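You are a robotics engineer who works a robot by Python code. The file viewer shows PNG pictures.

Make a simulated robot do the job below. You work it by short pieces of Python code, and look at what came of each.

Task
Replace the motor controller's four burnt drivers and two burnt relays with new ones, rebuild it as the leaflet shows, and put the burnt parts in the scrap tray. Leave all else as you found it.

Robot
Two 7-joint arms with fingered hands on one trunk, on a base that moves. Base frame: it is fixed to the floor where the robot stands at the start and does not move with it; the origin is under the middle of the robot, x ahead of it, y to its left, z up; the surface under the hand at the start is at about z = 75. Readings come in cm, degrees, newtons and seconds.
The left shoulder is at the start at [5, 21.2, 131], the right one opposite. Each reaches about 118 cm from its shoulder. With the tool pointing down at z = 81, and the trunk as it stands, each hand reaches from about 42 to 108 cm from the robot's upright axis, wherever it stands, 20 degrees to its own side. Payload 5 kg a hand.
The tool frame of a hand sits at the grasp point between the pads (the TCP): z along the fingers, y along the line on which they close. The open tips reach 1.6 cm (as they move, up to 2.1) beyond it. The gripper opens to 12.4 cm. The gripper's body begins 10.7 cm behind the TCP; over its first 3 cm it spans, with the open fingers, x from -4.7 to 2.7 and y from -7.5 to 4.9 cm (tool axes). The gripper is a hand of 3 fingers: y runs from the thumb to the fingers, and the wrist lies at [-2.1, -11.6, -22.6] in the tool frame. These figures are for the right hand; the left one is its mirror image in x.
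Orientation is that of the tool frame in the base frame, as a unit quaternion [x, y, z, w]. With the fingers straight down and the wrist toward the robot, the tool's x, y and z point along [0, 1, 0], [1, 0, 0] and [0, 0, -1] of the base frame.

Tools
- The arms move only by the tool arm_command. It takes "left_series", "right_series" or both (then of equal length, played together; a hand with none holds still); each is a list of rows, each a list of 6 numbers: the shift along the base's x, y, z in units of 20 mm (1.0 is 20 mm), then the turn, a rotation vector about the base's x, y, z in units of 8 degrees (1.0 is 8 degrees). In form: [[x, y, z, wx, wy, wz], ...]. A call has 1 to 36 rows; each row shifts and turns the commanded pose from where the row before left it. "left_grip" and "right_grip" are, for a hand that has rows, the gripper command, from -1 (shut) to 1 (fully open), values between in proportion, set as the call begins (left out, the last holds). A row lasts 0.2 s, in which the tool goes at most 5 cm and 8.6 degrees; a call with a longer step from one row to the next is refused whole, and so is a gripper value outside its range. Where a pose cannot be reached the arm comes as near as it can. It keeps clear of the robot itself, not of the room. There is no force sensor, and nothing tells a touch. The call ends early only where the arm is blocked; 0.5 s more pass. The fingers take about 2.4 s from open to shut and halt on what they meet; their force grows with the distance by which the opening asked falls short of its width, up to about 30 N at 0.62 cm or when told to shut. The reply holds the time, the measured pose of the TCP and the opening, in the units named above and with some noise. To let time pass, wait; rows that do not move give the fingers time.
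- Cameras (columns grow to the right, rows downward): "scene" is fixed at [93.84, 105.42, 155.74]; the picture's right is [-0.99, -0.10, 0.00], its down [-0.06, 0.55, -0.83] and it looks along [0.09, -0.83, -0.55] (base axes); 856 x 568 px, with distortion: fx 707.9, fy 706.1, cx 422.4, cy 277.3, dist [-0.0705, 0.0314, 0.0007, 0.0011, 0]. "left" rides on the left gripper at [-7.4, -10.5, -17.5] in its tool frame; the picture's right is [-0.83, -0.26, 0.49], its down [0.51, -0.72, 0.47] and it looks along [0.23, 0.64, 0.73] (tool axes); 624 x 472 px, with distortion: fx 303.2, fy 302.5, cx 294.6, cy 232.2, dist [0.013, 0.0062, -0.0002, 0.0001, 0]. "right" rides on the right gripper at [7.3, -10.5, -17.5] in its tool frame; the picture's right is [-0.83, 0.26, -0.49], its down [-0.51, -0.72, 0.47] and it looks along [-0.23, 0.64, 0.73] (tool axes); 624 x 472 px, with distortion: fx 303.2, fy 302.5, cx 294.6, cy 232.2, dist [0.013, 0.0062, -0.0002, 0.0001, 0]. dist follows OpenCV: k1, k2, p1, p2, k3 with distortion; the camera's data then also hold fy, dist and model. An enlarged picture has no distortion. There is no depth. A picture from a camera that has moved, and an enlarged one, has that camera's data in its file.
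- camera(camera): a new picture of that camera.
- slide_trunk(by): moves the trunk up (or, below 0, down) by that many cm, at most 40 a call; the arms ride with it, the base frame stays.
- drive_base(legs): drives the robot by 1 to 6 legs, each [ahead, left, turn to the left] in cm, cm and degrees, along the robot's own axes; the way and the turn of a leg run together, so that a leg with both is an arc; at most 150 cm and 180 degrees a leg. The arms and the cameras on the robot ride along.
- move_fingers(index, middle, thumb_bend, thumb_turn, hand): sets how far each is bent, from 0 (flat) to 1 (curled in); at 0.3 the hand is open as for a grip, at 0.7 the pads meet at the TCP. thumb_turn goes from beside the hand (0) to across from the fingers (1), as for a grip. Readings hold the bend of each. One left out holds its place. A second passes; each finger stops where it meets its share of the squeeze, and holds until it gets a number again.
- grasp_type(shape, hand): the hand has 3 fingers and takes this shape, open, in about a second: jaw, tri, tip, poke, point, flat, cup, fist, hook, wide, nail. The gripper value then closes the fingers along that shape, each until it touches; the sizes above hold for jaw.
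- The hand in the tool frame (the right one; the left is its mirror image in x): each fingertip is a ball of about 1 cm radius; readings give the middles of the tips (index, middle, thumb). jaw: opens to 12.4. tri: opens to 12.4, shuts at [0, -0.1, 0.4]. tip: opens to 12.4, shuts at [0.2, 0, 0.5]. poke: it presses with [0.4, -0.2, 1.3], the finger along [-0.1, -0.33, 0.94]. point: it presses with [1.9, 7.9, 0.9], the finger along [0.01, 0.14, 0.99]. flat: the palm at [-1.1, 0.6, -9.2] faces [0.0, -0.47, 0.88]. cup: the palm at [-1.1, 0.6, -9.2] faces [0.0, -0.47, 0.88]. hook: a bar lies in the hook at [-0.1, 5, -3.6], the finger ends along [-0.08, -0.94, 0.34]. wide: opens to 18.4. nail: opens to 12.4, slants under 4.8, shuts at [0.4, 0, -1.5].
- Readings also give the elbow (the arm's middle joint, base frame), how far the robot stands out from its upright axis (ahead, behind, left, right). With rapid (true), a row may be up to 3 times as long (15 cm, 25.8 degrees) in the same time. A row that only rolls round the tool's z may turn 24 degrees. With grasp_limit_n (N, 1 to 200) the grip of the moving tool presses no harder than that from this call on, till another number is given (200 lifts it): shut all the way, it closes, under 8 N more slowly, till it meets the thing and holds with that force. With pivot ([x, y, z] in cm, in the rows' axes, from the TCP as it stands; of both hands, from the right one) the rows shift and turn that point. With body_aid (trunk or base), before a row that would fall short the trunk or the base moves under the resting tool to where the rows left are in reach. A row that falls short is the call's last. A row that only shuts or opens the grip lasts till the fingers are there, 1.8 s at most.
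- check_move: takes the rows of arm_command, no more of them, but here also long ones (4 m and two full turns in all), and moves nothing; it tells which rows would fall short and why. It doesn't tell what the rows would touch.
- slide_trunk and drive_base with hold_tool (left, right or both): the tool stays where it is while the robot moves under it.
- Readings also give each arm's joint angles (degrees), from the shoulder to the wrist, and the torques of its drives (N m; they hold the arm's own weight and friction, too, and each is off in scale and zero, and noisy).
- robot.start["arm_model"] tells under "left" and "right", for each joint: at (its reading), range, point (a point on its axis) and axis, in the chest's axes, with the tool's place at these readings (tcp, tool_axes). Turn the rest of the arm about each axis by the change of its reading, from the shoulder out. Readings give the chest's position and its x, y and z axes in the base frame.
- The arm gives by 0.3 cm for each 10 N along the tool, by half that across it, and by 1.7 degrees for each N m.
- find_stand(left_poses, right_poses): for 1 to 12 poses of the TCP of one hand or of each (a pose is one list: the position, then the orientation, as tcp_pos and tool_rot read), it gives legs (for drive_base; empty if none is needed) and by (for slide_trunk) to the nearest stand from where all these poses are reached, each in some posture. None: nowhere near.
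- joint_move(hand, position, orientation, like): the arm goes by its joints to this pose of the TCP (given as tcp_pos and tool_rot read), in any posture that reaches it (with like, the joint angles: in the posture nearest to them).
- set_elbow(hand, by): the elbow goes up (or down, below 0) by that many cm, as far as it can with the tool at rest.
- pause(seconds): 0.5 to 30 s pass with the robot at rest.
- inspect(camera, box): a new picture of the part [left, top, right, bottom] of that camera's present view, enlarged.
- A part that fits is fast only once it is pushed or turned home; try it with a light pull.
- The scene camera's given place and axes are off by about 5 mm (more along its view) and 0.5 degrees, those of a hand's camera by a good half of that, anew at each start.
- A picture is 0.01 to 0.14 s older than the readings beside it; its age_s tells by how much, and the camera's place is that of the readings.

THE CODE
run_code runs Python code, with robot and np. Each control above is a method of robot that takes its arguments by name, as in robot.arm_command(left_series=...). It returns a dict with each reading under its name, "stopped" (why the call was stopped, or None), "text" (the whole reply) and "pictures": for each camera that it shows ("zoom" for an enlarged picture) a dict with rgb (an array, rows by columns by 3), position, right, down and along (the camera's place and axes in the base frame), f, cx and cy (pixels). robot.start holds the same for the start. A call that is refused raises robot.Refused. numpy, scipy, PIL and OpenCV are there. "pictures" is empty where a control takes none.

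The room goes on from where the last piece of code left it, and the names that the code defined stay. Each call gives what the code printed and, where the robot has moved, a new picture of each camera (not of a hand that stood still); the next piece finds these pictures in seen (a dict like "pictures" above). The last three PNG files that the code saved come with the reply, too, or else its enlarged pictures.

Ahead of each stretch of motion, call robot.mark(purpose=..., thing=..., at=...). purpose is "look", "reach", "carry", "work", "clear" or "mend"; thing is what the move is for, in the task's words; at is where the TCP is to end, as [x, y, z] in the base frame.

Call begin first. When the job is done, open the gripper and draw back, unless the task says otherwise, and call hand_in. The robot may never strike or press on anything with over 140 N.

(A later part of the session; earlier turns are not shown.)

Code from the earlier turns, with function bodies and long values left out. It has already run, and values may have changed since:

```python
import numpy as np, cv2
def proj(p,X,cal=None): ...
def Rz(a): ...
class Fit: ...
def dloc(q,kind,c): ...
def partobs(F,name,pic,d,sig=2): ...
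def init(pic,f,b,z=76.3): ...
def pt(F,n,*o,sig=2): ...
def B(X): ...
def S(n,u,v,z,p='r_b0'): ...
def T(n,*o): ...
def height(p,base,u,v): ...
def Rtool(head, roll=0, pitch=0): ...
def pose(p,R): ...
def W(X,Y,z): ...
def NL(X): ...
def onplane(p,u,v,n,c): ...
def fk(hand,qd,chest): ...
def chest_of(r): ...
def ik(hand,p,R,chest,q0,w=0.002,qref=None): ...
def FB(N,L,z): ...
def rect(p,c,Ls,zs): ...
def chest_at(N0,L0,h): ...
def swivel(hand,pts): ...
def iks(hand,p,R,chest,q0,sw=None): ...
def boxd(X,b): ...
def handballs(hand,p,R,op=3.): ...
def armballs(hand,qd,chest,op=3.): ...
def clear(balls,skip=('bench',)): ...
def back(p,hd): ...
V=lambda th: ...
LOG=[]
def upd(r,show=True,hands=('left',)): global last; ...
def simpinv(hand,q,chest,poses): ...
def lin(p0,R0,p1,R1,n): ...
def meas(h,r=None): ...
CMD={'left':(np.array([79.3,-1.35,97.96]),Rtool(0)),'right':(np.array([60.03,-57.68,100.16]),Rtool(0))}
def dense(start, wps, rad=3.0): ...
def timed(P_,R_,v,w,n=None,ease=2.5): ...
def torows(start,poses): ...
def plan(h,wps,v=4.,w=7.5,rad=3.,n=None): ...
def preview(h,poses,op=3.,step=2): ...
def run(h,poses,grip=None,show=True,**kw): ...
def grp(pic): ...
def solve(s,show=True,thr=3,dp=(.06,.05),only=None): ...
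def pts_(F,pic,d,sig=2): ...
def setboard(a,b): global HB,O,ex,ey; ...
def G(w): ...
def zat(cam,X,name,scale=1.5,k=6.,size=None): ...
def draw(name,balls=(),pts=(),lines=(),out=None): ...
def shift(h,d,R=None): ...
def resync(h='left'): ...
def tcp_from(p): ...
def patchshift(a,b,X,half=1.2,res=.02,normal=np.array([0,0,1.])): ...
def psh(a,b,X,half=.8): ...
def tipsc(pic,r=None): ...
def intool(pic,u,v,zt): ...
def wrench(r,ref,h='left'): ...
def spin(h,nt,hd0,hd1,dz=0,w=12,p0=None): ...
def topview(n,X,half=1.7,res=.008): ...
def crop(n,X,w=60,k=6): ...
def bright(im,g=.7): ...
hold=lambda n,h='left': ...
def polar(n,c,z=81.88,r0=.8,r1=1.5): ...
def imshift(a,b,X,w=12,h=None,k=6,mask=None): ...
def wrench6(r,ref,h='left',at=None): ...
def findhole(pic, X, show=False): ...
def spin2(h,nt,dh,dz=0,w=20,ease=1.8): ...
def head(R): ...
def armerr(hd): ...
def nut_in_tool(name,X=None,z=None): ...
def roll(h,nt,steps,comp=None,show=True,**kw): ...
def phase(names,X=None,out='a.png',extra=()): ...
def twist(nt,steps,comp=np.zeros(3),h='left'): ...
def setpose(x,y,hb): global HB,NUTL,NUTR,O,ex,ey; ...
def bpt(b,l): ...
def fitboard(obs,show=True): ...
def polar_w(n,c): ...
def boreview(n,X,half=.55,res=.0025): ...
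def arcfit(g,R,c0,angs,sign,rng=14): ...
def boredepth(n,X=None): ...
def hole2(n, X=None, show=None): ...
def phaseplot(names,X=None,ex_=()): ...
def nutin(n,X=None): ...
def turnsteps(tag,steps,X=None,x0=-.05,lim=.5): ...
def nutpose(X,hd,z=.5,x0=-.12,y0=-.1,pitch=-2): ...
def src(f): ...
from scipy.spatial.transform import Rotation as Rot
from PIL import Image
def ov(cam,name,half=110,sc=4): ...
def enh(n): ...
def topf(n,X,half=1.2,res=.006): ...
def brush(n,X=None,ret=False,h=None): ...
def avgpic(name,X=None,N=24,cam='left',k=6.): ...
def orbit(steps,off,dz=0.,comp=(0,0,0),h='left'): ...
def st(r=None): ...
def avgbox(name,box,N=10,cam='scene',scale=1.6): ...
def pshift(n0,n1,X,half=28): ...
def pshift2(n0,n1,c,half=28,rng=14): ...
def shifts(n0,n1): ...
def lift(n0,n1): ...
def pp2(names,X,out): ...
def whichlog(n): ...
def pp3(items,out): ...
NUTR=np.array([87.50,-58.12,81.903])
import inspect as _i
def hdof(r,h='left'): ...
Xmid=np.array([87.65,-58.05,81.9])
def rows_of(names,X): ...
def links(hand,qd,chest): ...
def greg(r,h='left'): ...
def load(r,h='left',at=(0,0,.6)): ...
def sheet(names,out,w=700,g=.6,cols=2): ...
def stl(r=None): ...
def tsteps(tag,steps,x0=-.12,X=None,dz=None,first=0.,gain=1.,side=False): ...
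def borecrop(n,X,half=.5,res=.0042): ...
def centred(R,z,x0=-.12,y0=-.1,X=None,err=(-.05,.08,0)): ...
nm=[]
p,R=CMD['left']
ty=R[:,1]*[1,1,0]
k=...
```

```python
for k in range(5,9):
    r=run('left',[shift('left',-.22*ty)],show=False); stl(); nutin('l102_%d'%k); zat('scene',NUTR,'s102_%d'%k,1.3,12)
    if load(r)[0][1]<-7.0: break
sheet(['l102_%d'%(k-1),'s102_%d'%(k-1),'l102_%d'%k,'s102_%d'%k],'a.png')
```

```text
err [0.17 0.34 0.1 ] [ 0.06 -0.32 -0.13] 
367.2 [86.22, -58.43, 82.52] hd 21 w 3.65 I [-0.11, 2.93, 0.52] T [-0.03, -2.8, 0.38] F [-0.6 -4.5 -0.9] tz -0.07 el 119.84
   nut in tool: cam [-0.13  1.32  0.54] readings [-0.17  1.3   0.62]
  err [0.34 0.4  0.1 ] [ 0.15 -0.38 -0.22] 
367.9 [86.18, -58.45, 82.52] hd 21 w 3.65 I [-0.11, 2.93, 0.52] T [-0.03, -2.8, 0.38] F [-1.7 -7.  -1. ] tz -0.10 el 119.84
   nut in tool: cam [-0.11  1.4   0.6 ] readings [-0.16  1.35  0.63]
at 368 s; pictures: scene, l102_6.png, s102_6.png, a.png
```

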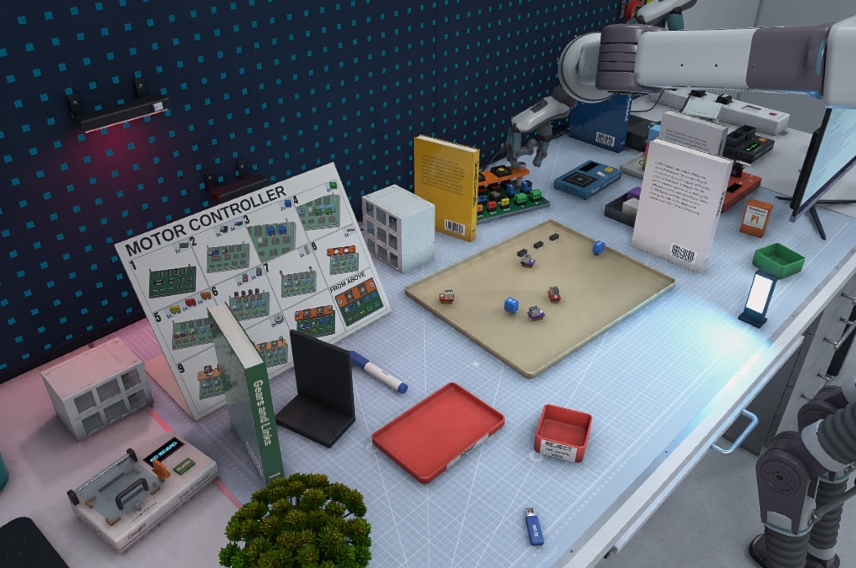

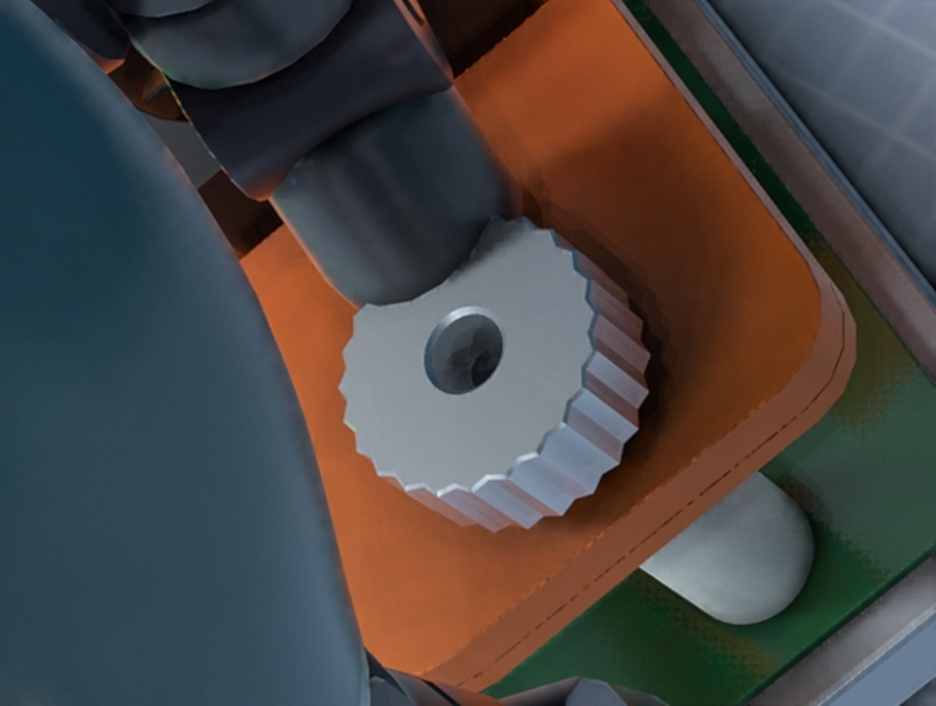

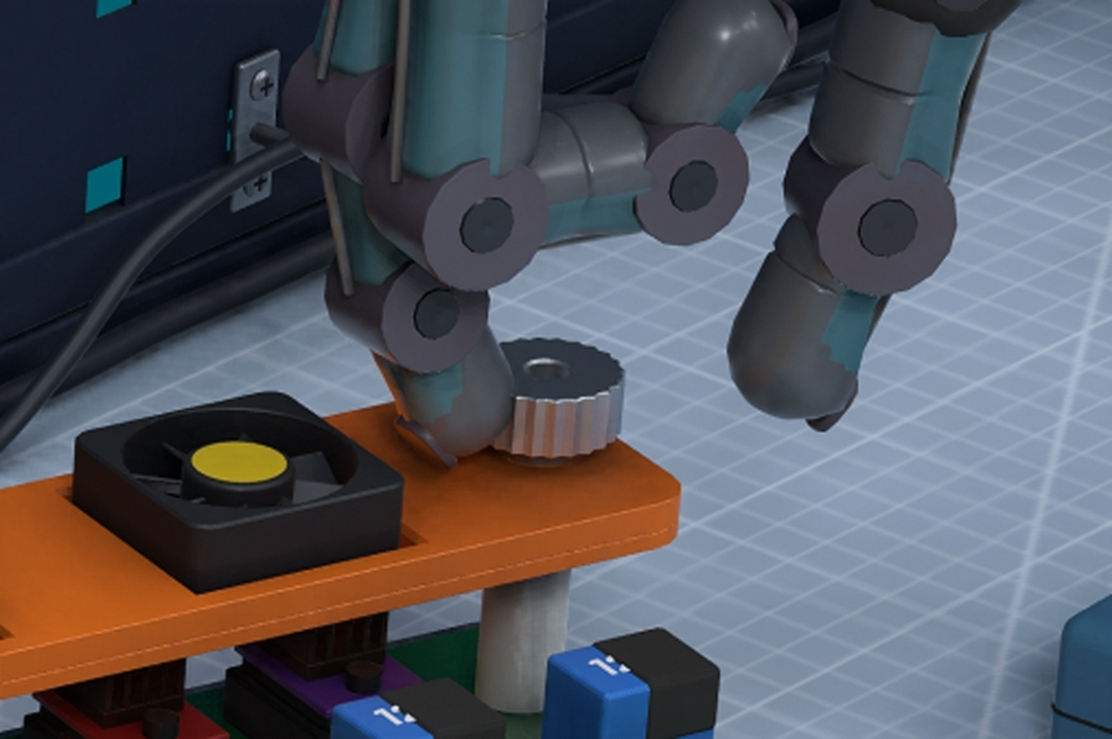

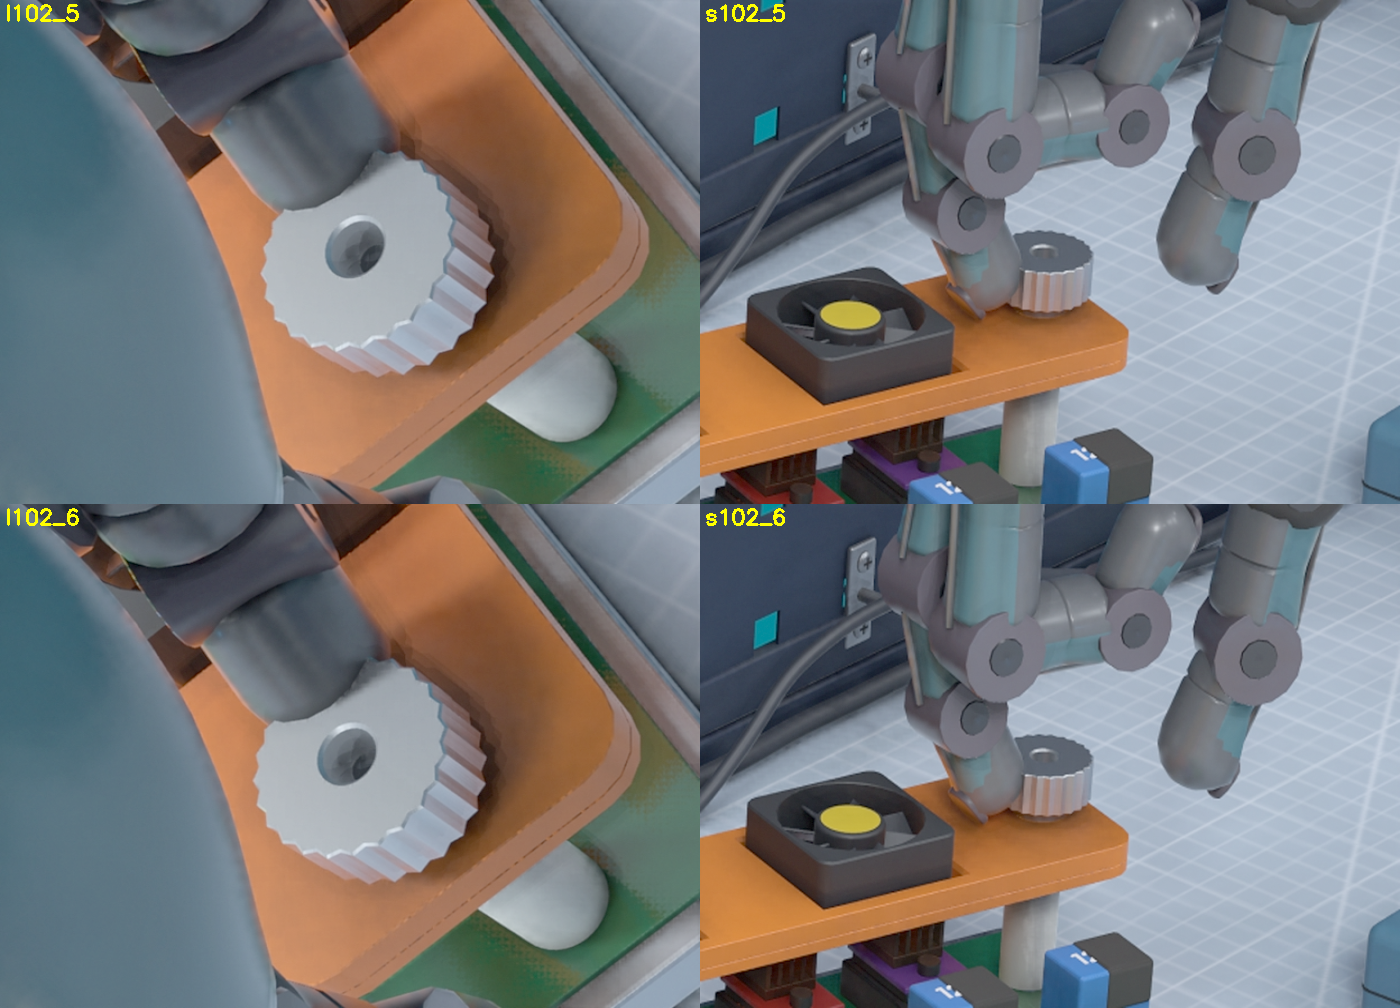

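```python
def idx_aim():
    pc,Rc_=CMD['left']; return pc+Rc_@np.array([-.11,2.93,0])
def roll_idx(da,dr=0.):
    v=(idx_aim()-NUTR)*[1,1,0]; v2=Rz(da)@v*(1+dr/np.linalg.norm(v)); return shift('left',v2-v)
v=(idx_aim()-NUTR); print('aim radius',np.linalg.norm(v[:2]),'angle',np.degrees(np.arctan2(v[1],v[0])))
nm=['l102_6']
for k in range(6):
    r=run('left',[roll_idx(5)],show=False); stl(); nm.append('l103_%d'%k); nutin(nm[-1])
Image.fromarray(rows_of(['l100_2','l102_0']+nm,NUTR)).save('a.png')
```

```text
aim radius 1.1389300749523548 angle 11.172715369618397
  err [0.29 0.37 0.15] [ 0.15 -0.38  0.03] 
368.3 [86.11, -58.38, 82.57] hd 21 w 3.66 I [-0.11, 2.93, 0.52] T [-0.03, -2.8, 0.38] F [-1.3 -7.5 -0.8] tz -0.16 el 119.84
   nut in tool: cam [-0.21  1.43  0.61] readings [-0.26  1.39  0.68]
  err [0.31 0.4  0.15] [ 0.12 -0.22 -0.06] 
369.0 [86.1, -58.26, 82.57] hd 21 w 3.55 I [-0.11, 2.93, 0.52] T [-0.03, -2.8, 0.38] F [-2.3 -8.1 -0.2] tz -0.07 el 120.26
   nut in tool: cam [-0.36  1.33  0.49] readings [-0.37  1.35  0.67]
  err [ 0.29  0.35 -0.01] [ 0.25 -0.45  0.03] 
369.7 [86.04, -58.21, 82.41] hd 21 w 3.42 I [-0.08, 2.81, 0.6] T [-0.03, -2.8, 0.38] F [-1.6 -8.2 -1.4] tz -0.07 el 120.03
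   nut in tool: cam [-0.45  1.43  0.75] readings [-0.44  1.39  0.52]
  err [ 0.29  0.3  -0.04] [ 0.09 -0.48 -0.13] 
370.4 [85.99, -58.18, 82.38] hd 21 w 3.54 I [-0.12, 2.7, 0.53] T [-0.03, -2.8, 0.38] F [-1.9 -6.7 -0.4] tz -0.04 el 120.07
   nut in tool: cam [-0.48  1.4   0.61] readings [-0.48  1.43  0.49]
  err [ 0.4   0.32 -0.04] [ 0.15 -0.38 -0.13] 
371.1 [86.04, -58.08, 82.38] hd 21 w 3.48 I [-0.12, 2.7, 0.53] T [-0.03, -2.8, 0.38] F [-1.5 -6.3 -0.4] tz -0.09 el 120.24
   nut in tool: cam [-0.62  1.34  0.53] readings [-0.56  1.35  0.49]
  err [0.2  0.32 0.17] [ 0.19 -0.13  0.19] 
371.8 [85.78, -58.0, 82.59] hd 21 w 3.42 I [-0.06, 2.87, 0.63] T [-0.03, -2.8, 0.38] F [-1.6 -6.6 -0.2] tz -0.05 el 120.24
   nut in tool: cam [-0.68  1.53  0.63] readings [-0.74  1.56  0.69]
at 372 s; pictures: scene, left, l103_4.png, l103_5.png, a.png
```

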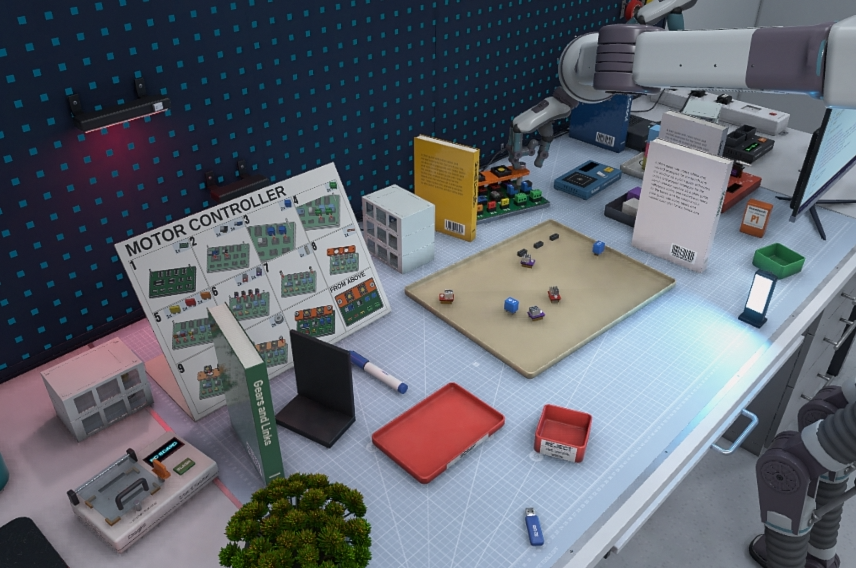

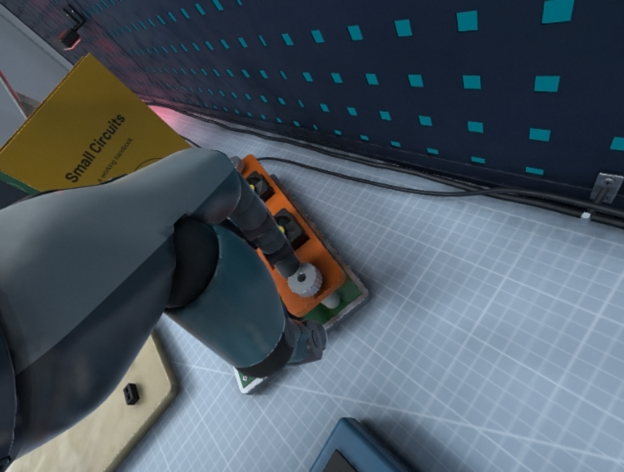

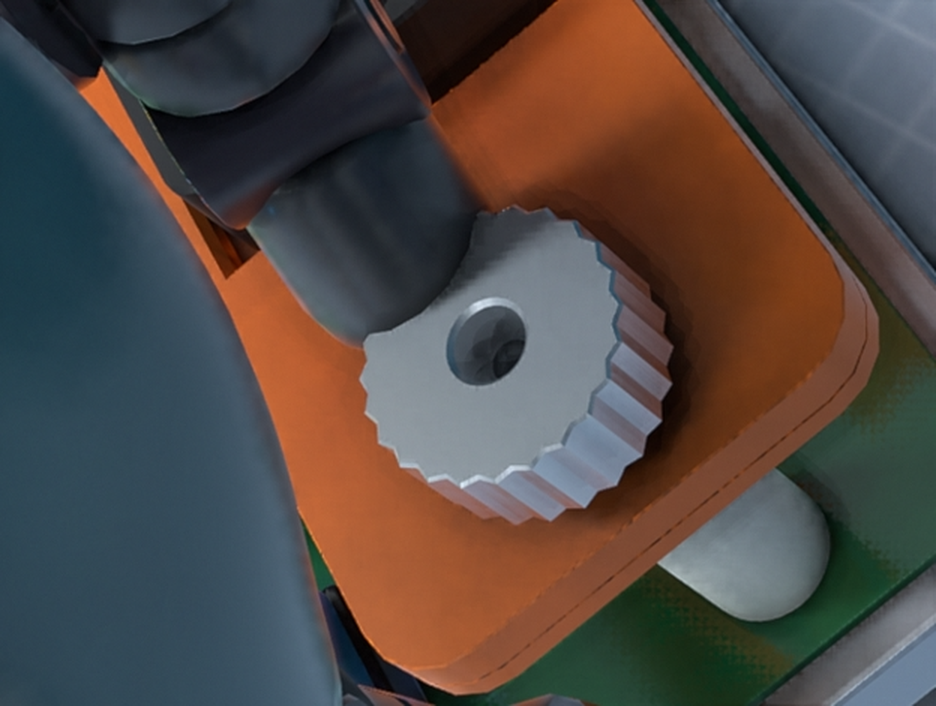

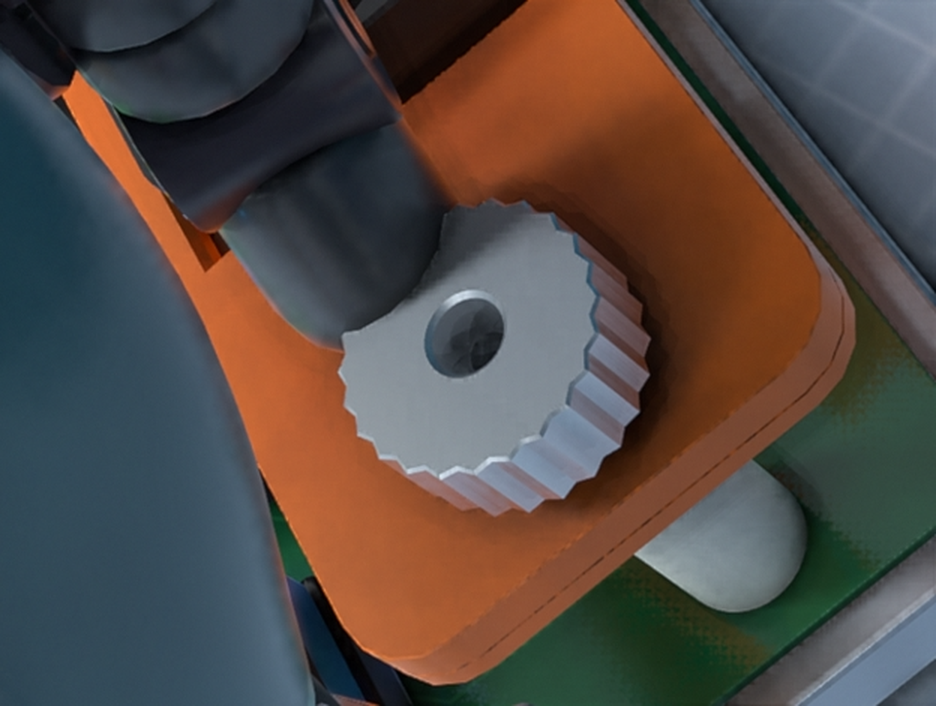

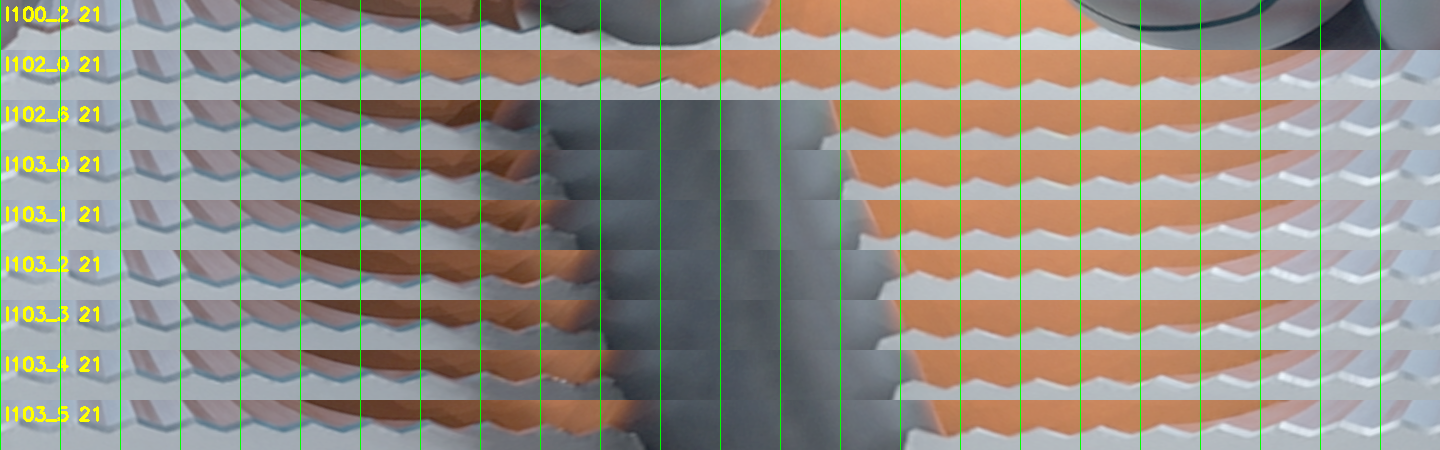

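```python
A=['l86_a','l86_s','l86_0','l86_1','l87_s','l87_0','l87_1','l88_0','l88_1','l89_0','l89_1','l90_a']
Image.fromarray(rows_of(A,NUTR)).save('a.png')
A=['l79_b','l79_c','l80_2','l81_0','l82_0','l82_1','l82_2','l83_s','l83_0','l84_0','l84_1','l85_s','l85_0','l85_1']
Image.fromarray(rows_of(A,NUTR)).save('b.png')
A=['l37_a']+['l38_%d'%i for i in range(9)]+['l39_0','l40_0']
Image.fromarray(rows_of(A,Xmid)).save('c.png')
for i in list(range(203,231)):
    f,tz=load(LOG[i],at=(0,0,-1)); r=LOG[i]; R_=Rot.from_quat(r['left_tool_rot']).as_matrix(); n_=R_.T@(NUTR-np.array(r['left_tcp_pos']))
    print(i,'%.0f'%hdof(r),np.round(f,1),'%.2f'%tz,'nut',np.round(n_,2),'I',r['left_fingertips'][0],'T',r['left_fingertips'][2])
```

```text
203 -100 [0.1 0.6 0.6] 0.06 nut [-0.01 -0.11 -1.47] I [-0.47, 2.78, -1.39] T [-0.33, -2.74, -1.72]
204 -100 [ 2.5 -2.2  2.2] -0.06 nut [ 0.11 -0.28 -1.66] I [-0.59, 1.31, -1.34] T [-0.23, -1.91, -1.8]
205 -100 [ 2.4 -3.  -6.9] 0.02 nut [ 0.03 -0.24 -1.5 ] I [-0.59, 1.31, -1.34] T [-0.29, -1.85, -1.55]
206 -100 [ 2.9 -1.6 -9. ] 0.03 nut [ 0.02 -0.28 -1.45] I [-0.59, 1.31, -1.34] T [-0.29, -1.85, -1.55]
207 -100 [  2.6  -1.9 -11.2] -0.00 nut [ 0.07 -0.22 -1.44] I [-0.59, 1.31, -1.34] T [-0.29, -1.85, -1.55]
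208 -92 [  1.9  -1.9 -13.6] 0.09 nut [-0.02 -0.24 -1.23] I [-0.6, 1.29, -1.32] T [-0.06, -1.89, -1.61]
209 -82 [ 0.6 -2.  -7. ] 0.09 nut [-0.08 -0.27 -1.29] I [-0.57, 1.2, -1.44] T [0.04, -1.97, -1.62]
210 -72 [ 4.4 -0.7 -8.6] 0.19 nut [ 0.08 -0.36 -1.38] I [-0.57, 1.2, -1.44] T [-0.04, -1.91, -1.57]
211 -62 [ 6.1 -3.5 -8.6] 0.20 nut [ 0.18 -0.2  -1.31] I [-0.63, 1.24, -1.35] T [-0.42, -1.9, -1.65]
212 -62 [11.7 -2.1 -1.2] 0.19 nut [ 0.13 -0.2  -1.37] I [-0.61, 1.25, -1.4] T [-0.56, -1.87, -1.6]
213 -48 [ 9.2 -1.5 -3. ] 0.09 nut [-0.09 -0.24 -1.31] I [-0.61, 1.25, -1.4] T [-0.45, -1.97, -1.6]
214 -58 [ 8.   0.7 -1.6] -0.01 nut [-0.13 -0.34 -1.46] I [-0.61, 1.25, -1.4] T [-0.57, -2.02, -1.63]
215 -68 [5.2 0.  0.7] -0.05 nut [-0.32 -0.22 -1.37] I [-0.6, 1.44, -1.4] T [-0.54, -2.04, -1.55]
216 -68 [3.4 0.6 7.1] -0.10 nut [-0.36 -0.26 -1.49] I [-0.6, 1.44, -1.4] T [-0.41, -2.0, -1.65]
217 -58 [4.4 1.4 6.6] -0.17 nut [-0.29 -0.34 -1.57] I [-0.62, 1.33, -1.5] T [-0.14, -2.17, -1.62]
218 -48 [3.2 1.3 7.2] 0.07 nut [-0.25 -0.34 -1.62] I [-0.62, 1.33, -1.5] T [0.06, -2.08, -1.64]
219 -102 [ 0.5 -0.1 -0.2] -0.07 nut [-0.4  -0.27 -0.62] I [-0.38, 2.77, -1.47] T [-0.13, -2.82, -1.6]
220 -102 [-0.9 -1.5  2.4] -0.05 nut [-0.61 -0.36 -0.58] I [-0.51, 1.57, -1.44] T [-0.31, -2.2, -1.54]
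221 -93 [-0.1 -3.   4.2] -0.12 nut [-0.5  -0.42 -0.57] I [-0.51, 1.57, -1.44] T [0.01, -2.06, -1.6]
222 -82 [-1.2 -2.7  4.6] 0.09 nut [-0.56 -0.41 -0.52] I [-0.51, 1.57, -1.44] T [0.01, -2.06, -1.6]
223 -82 [-5.3 -3.   5.1] -0.01 nut [-0.84 -0.42 -0.44] I [-0.75, 1.59, -1.37] T [-0.22, -2.06, -1.56]
224 -72 [-3.2 -2.9  5.8] 0.02 nut [-0.59 -0.27 -0.62] I [-0.8, 1.64, -1.41] T [0.08, -2.12, -1.63]
225 -62 [-3.2 -4.4  3.9] -0.07 nut [-0.5  -0.38 -0.54] I [-0.8, 1.64, -1.41] T [0.08, -2.12, -1.63]
226 -72 [-6.3 -1.7  6.9] -0.02 nut [-0.83 -0.48 -0.58] I [-0.66, 1.6, -1.35] T [-0.38, -2.09, -1.57]
227 -82 [-8.6 -2.3  4. ] -0.02 nut [-1.   -0.28 -0.46] I [-0.66, 1.6, -1.35] T [-0.65, -2.16, -1.62]
228 -92 [-9.5 -2.1  3.8] -0.11 nut [-1.02 -0.35 -0.52] I [-0.71, 1.57, -1.31] T [-0.88, -2.11, -1.59]
229 -101 [-7.5 -0.6  6.9] 0.01 nut [-0.83 -0.27 -0.36] I [-0.71, 1.57, -1.31] T [-0.95, -2.0, -1.49]
230 -102 [ 0.3  0.3 -0.1] -0.04 nut [-0.67 -0.44 -0.78] I [-0.46, 2.65, -1.44] T [-0.25, -2.9, -1.65]
at 372 s; pictures: a.png, b.png, c.png
```

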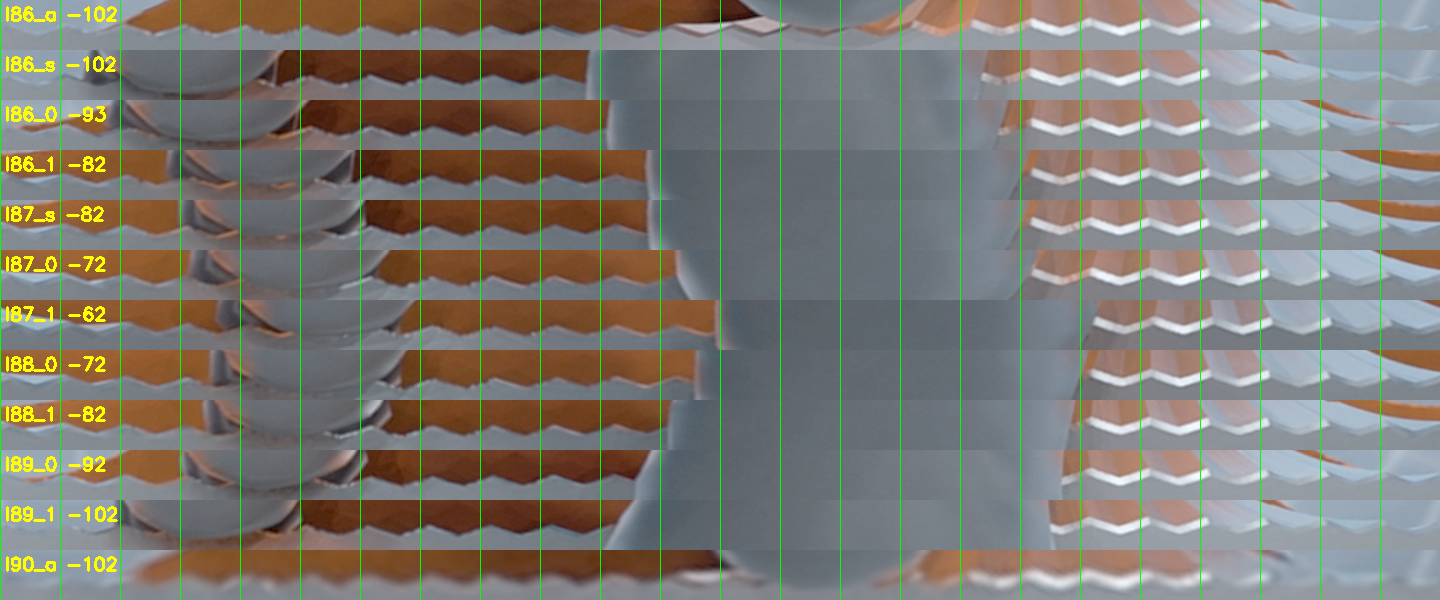

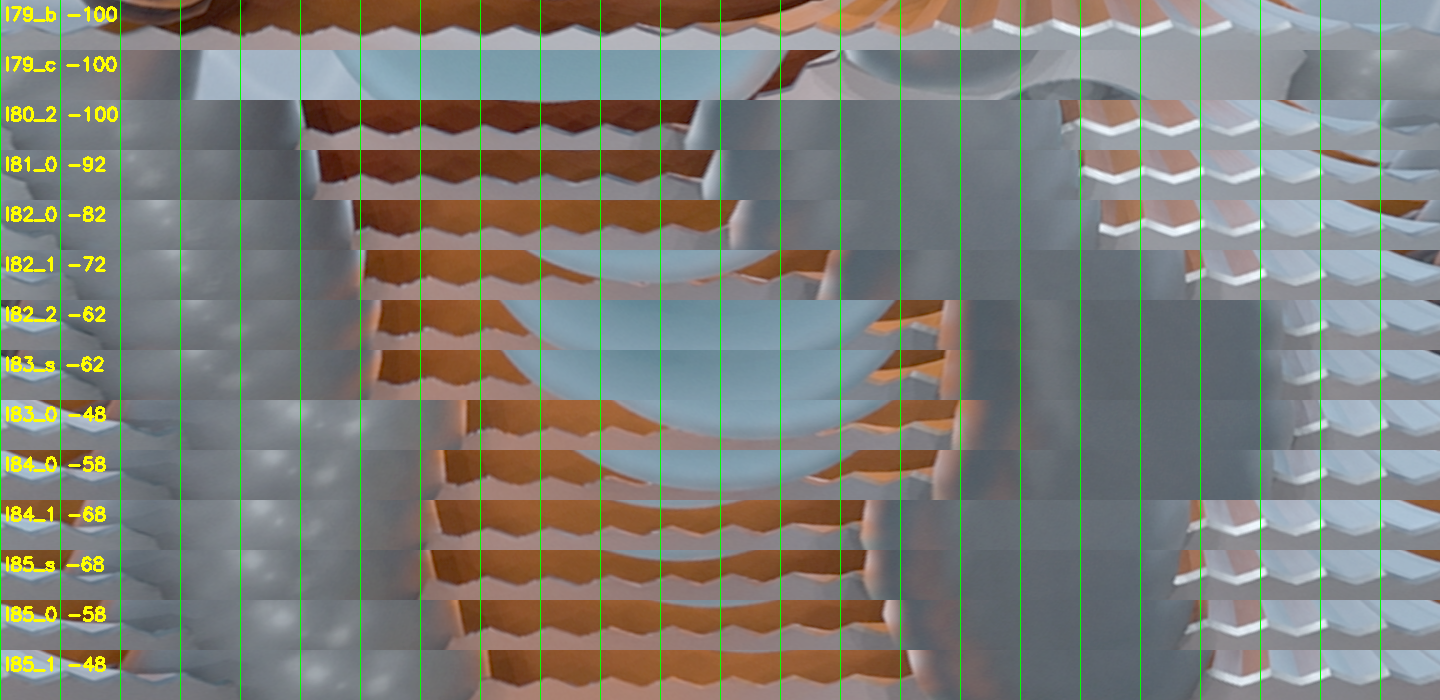

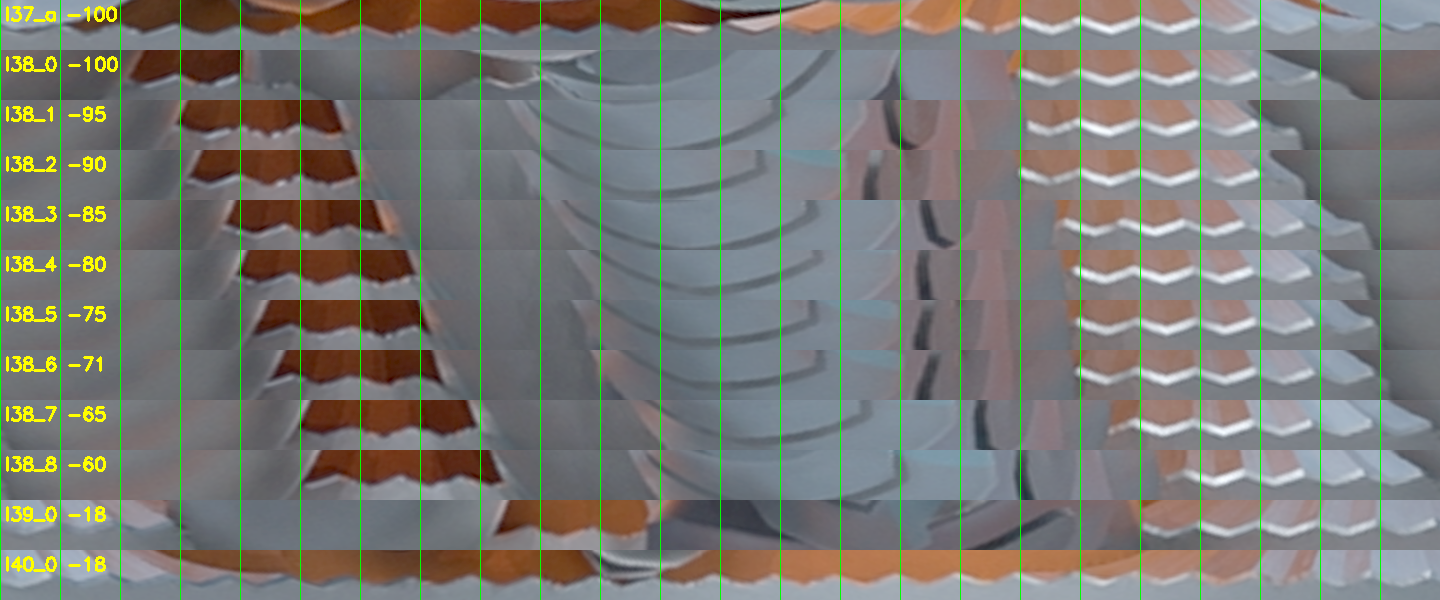

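```python
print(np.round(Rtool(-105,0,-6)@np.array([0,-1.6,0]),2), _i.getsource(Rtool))
pc,Rc_=CMD['left']
c1=centred(Rc_,82.9); R2=Rtool(-105,0,0); c2=centred(R2,85.1,0,-.3)
poses=plan('left',[(c1,Rc_),(centred(Rtool(0,0,0),85.1),Rtool(0,0,0)),(c2,R2)],v=2.5,w=8.4,rad=1.)
print(len(poses))
robot.mark(purpose='mend',thing='right thumb nut',at=list(map(float,c2)))
r=run('left',poses,show=False); stl()
r=robot.grasp_type(shape='tri',hand='left'); upd(r,False,('left',)); stl()
avgpic('l104_a',NUTR,6,'left',6.); o=boredepth('l104_a')
```

```text
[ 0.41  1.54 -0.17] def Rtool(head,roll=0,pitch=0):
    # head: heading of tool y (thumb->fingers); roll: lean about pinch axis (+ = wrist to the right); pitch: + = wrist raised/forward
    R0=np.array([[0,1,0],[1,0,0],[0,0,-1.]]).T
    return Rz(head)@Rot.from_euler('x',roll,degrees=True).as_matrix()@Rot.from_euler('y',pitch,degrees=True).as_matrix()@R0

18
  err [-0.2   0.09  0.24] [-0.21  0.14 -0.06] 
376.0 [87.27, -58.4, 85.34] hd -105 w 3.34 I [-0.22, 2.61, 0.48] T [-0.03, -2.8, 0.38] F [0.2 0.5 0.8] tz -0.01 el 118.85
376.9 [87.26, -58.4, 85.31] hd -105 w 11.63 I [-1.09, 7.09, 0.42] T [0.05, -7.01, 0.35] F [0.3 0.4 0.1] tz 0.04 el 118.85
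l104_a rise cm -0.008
at 377 s; pictures: scene, left, 1261_zoom.png, 1262_zoom.png, 1263_zoom.png
```

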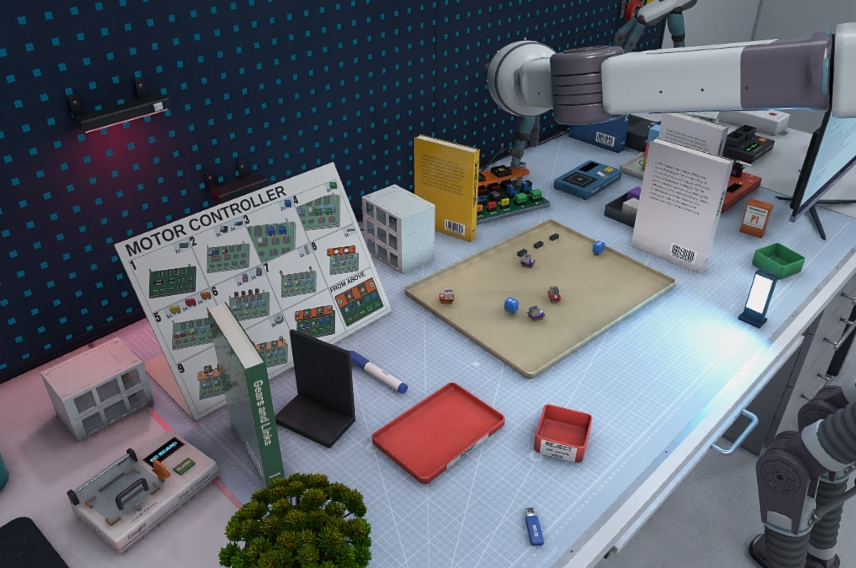

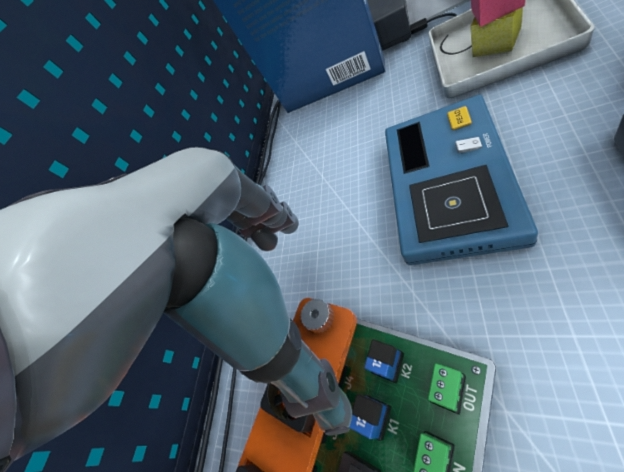

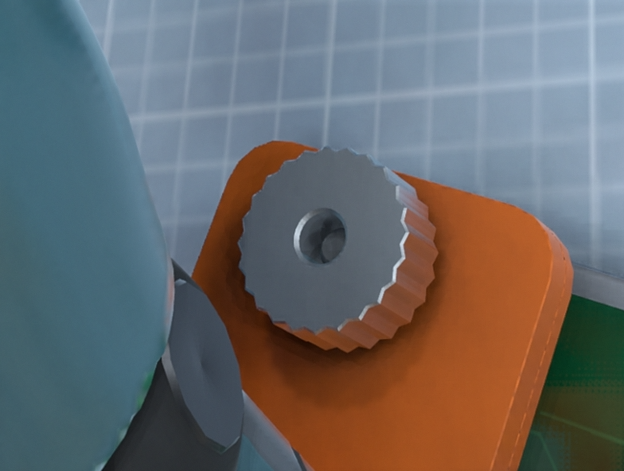

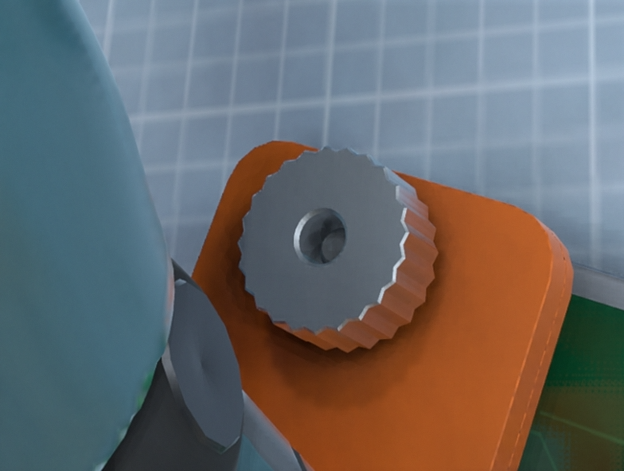

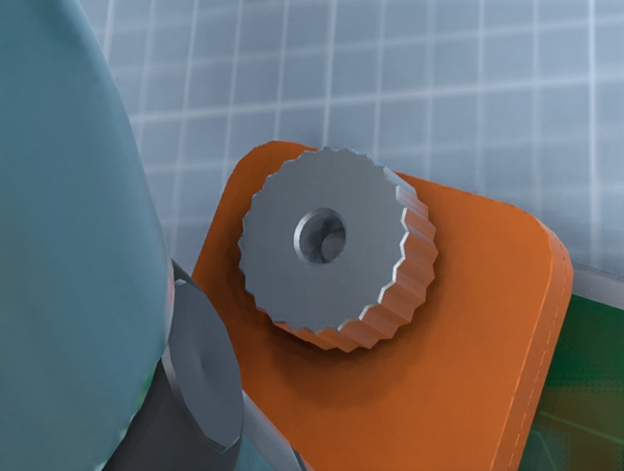

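```python
def tripose(hd,z,X=None,x0=0.,y0=.15,pitch=-8,err=(-.15,.1,.1)):
    X=NUTR if X is None else X; R=Rtool(hd,0,pitch); p=X-R@np.array([x0,y0,.55])-np.array(err); p[2]=z-err[2]; return p,R
a=tripose(-105,85.0); b=tripose(-105,82.5)
poses=plan('left',[a],n=8)+timed(*dense(a,[b],1.),.8,7.5,None)
robot.mark(purpose='reach',thing='right thumb nut',at=list(map(float,b[0])))
r=run('left',poses,grip=G(3.0),show=False); stl(); print(r['left_fingertips']); nutin('l105_a'); zat('right',NUTR,'r105_a',1.3,8)
```

```text
err [-0.08  0.17  0.29] [-0.01 -0.25 -0.07] 
380.0 [87.63, -57.83, 82.69] hd -105 w 3.06 I [-1.14, 2.47, 0.48] T [0.0, -2.63, 0.3] F [0.1 1.3 5.2] tz -0.03 el 115.5
[[-1.14, 2.47, 0.48], [1.28, 2.47, 0.43], [0.0, -2.63, 0.3]]
   nut in tool: cam [-0.03  0.4   0.87] readings [-0.05  0.2   0.82]
at 382 s; pictures: scene, left, l105_a.png, r105_a.png
```

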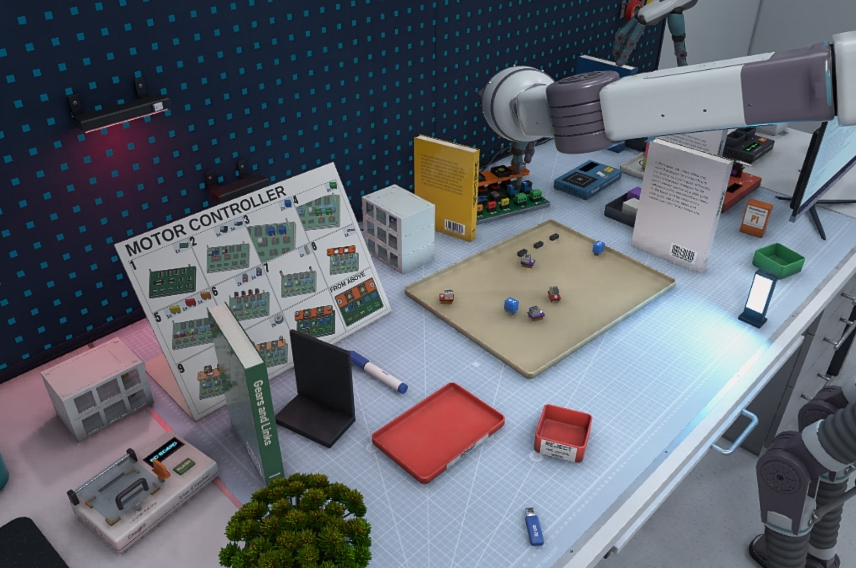

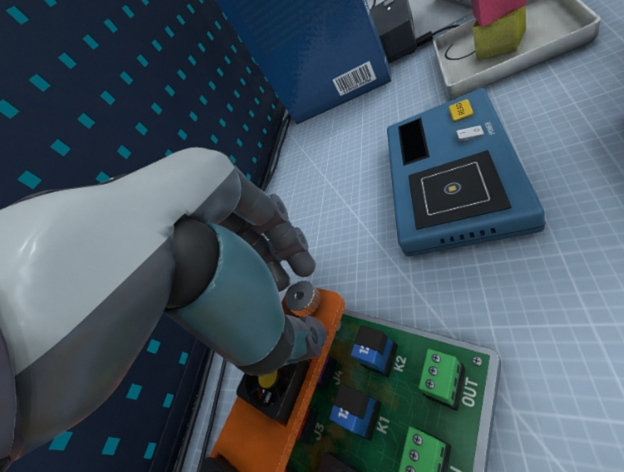

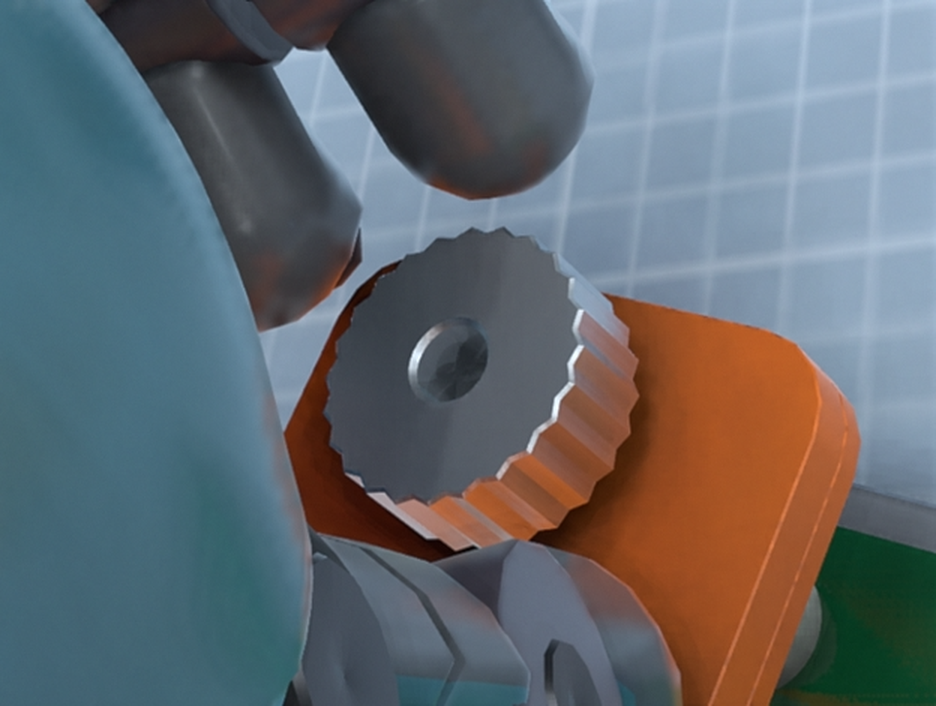

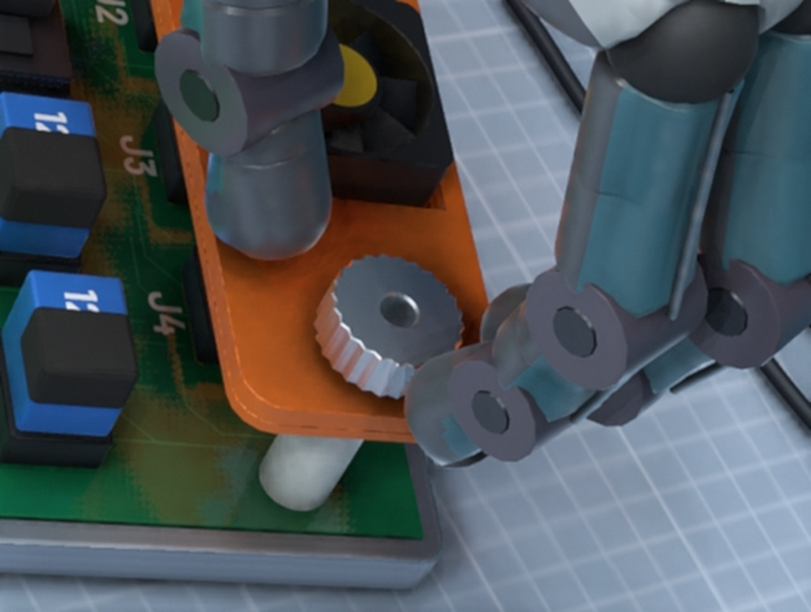

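```python
def stl(r=None):
    r=r or last; f,tz=load(r); ft=r['left_fingertips']
    print(r['t'],r['left_tcp_pos'],'hd %.0f'%hdof(r),'w',r['left_grip_width'],'I',*ft[0],*(['M',*ft[1]] if r['left_shape'] in('tri','jaw','fingers') else []),'T',*ft[2],'F',np.round(f,1),'el',r['left_elbow'][2])
robot.mark(purpose='work',thing='right thumb nut',at=list(map(float,CMD['left'][0])))
r=run('left',[shift('left',[0,0,.08])]*12,grip=-1,grasp_limit_n=22,show=False); stl(); nutin('l105_s'); zat('right',NUTR,'r105_s',1.3,8)
```

```text
err [-0.26  0.31  0.67] [-0.01 -0.25 -0.07] 
384.8 [87.45, -57.69, 83.15] hd -105 w 0.53 I -1.28 0.82 0.5 M 1.28 1.64 0.73 T 0.05 -0.7 0.1 F [ 1.5  0.2 15. ] el 115.72
   nut in tool: cam [0.28 0.45 1.43] readings [0.15 0.23 1.29]
at 385 s; pictures: scene, left, l105_s.png, r105_s.png
```

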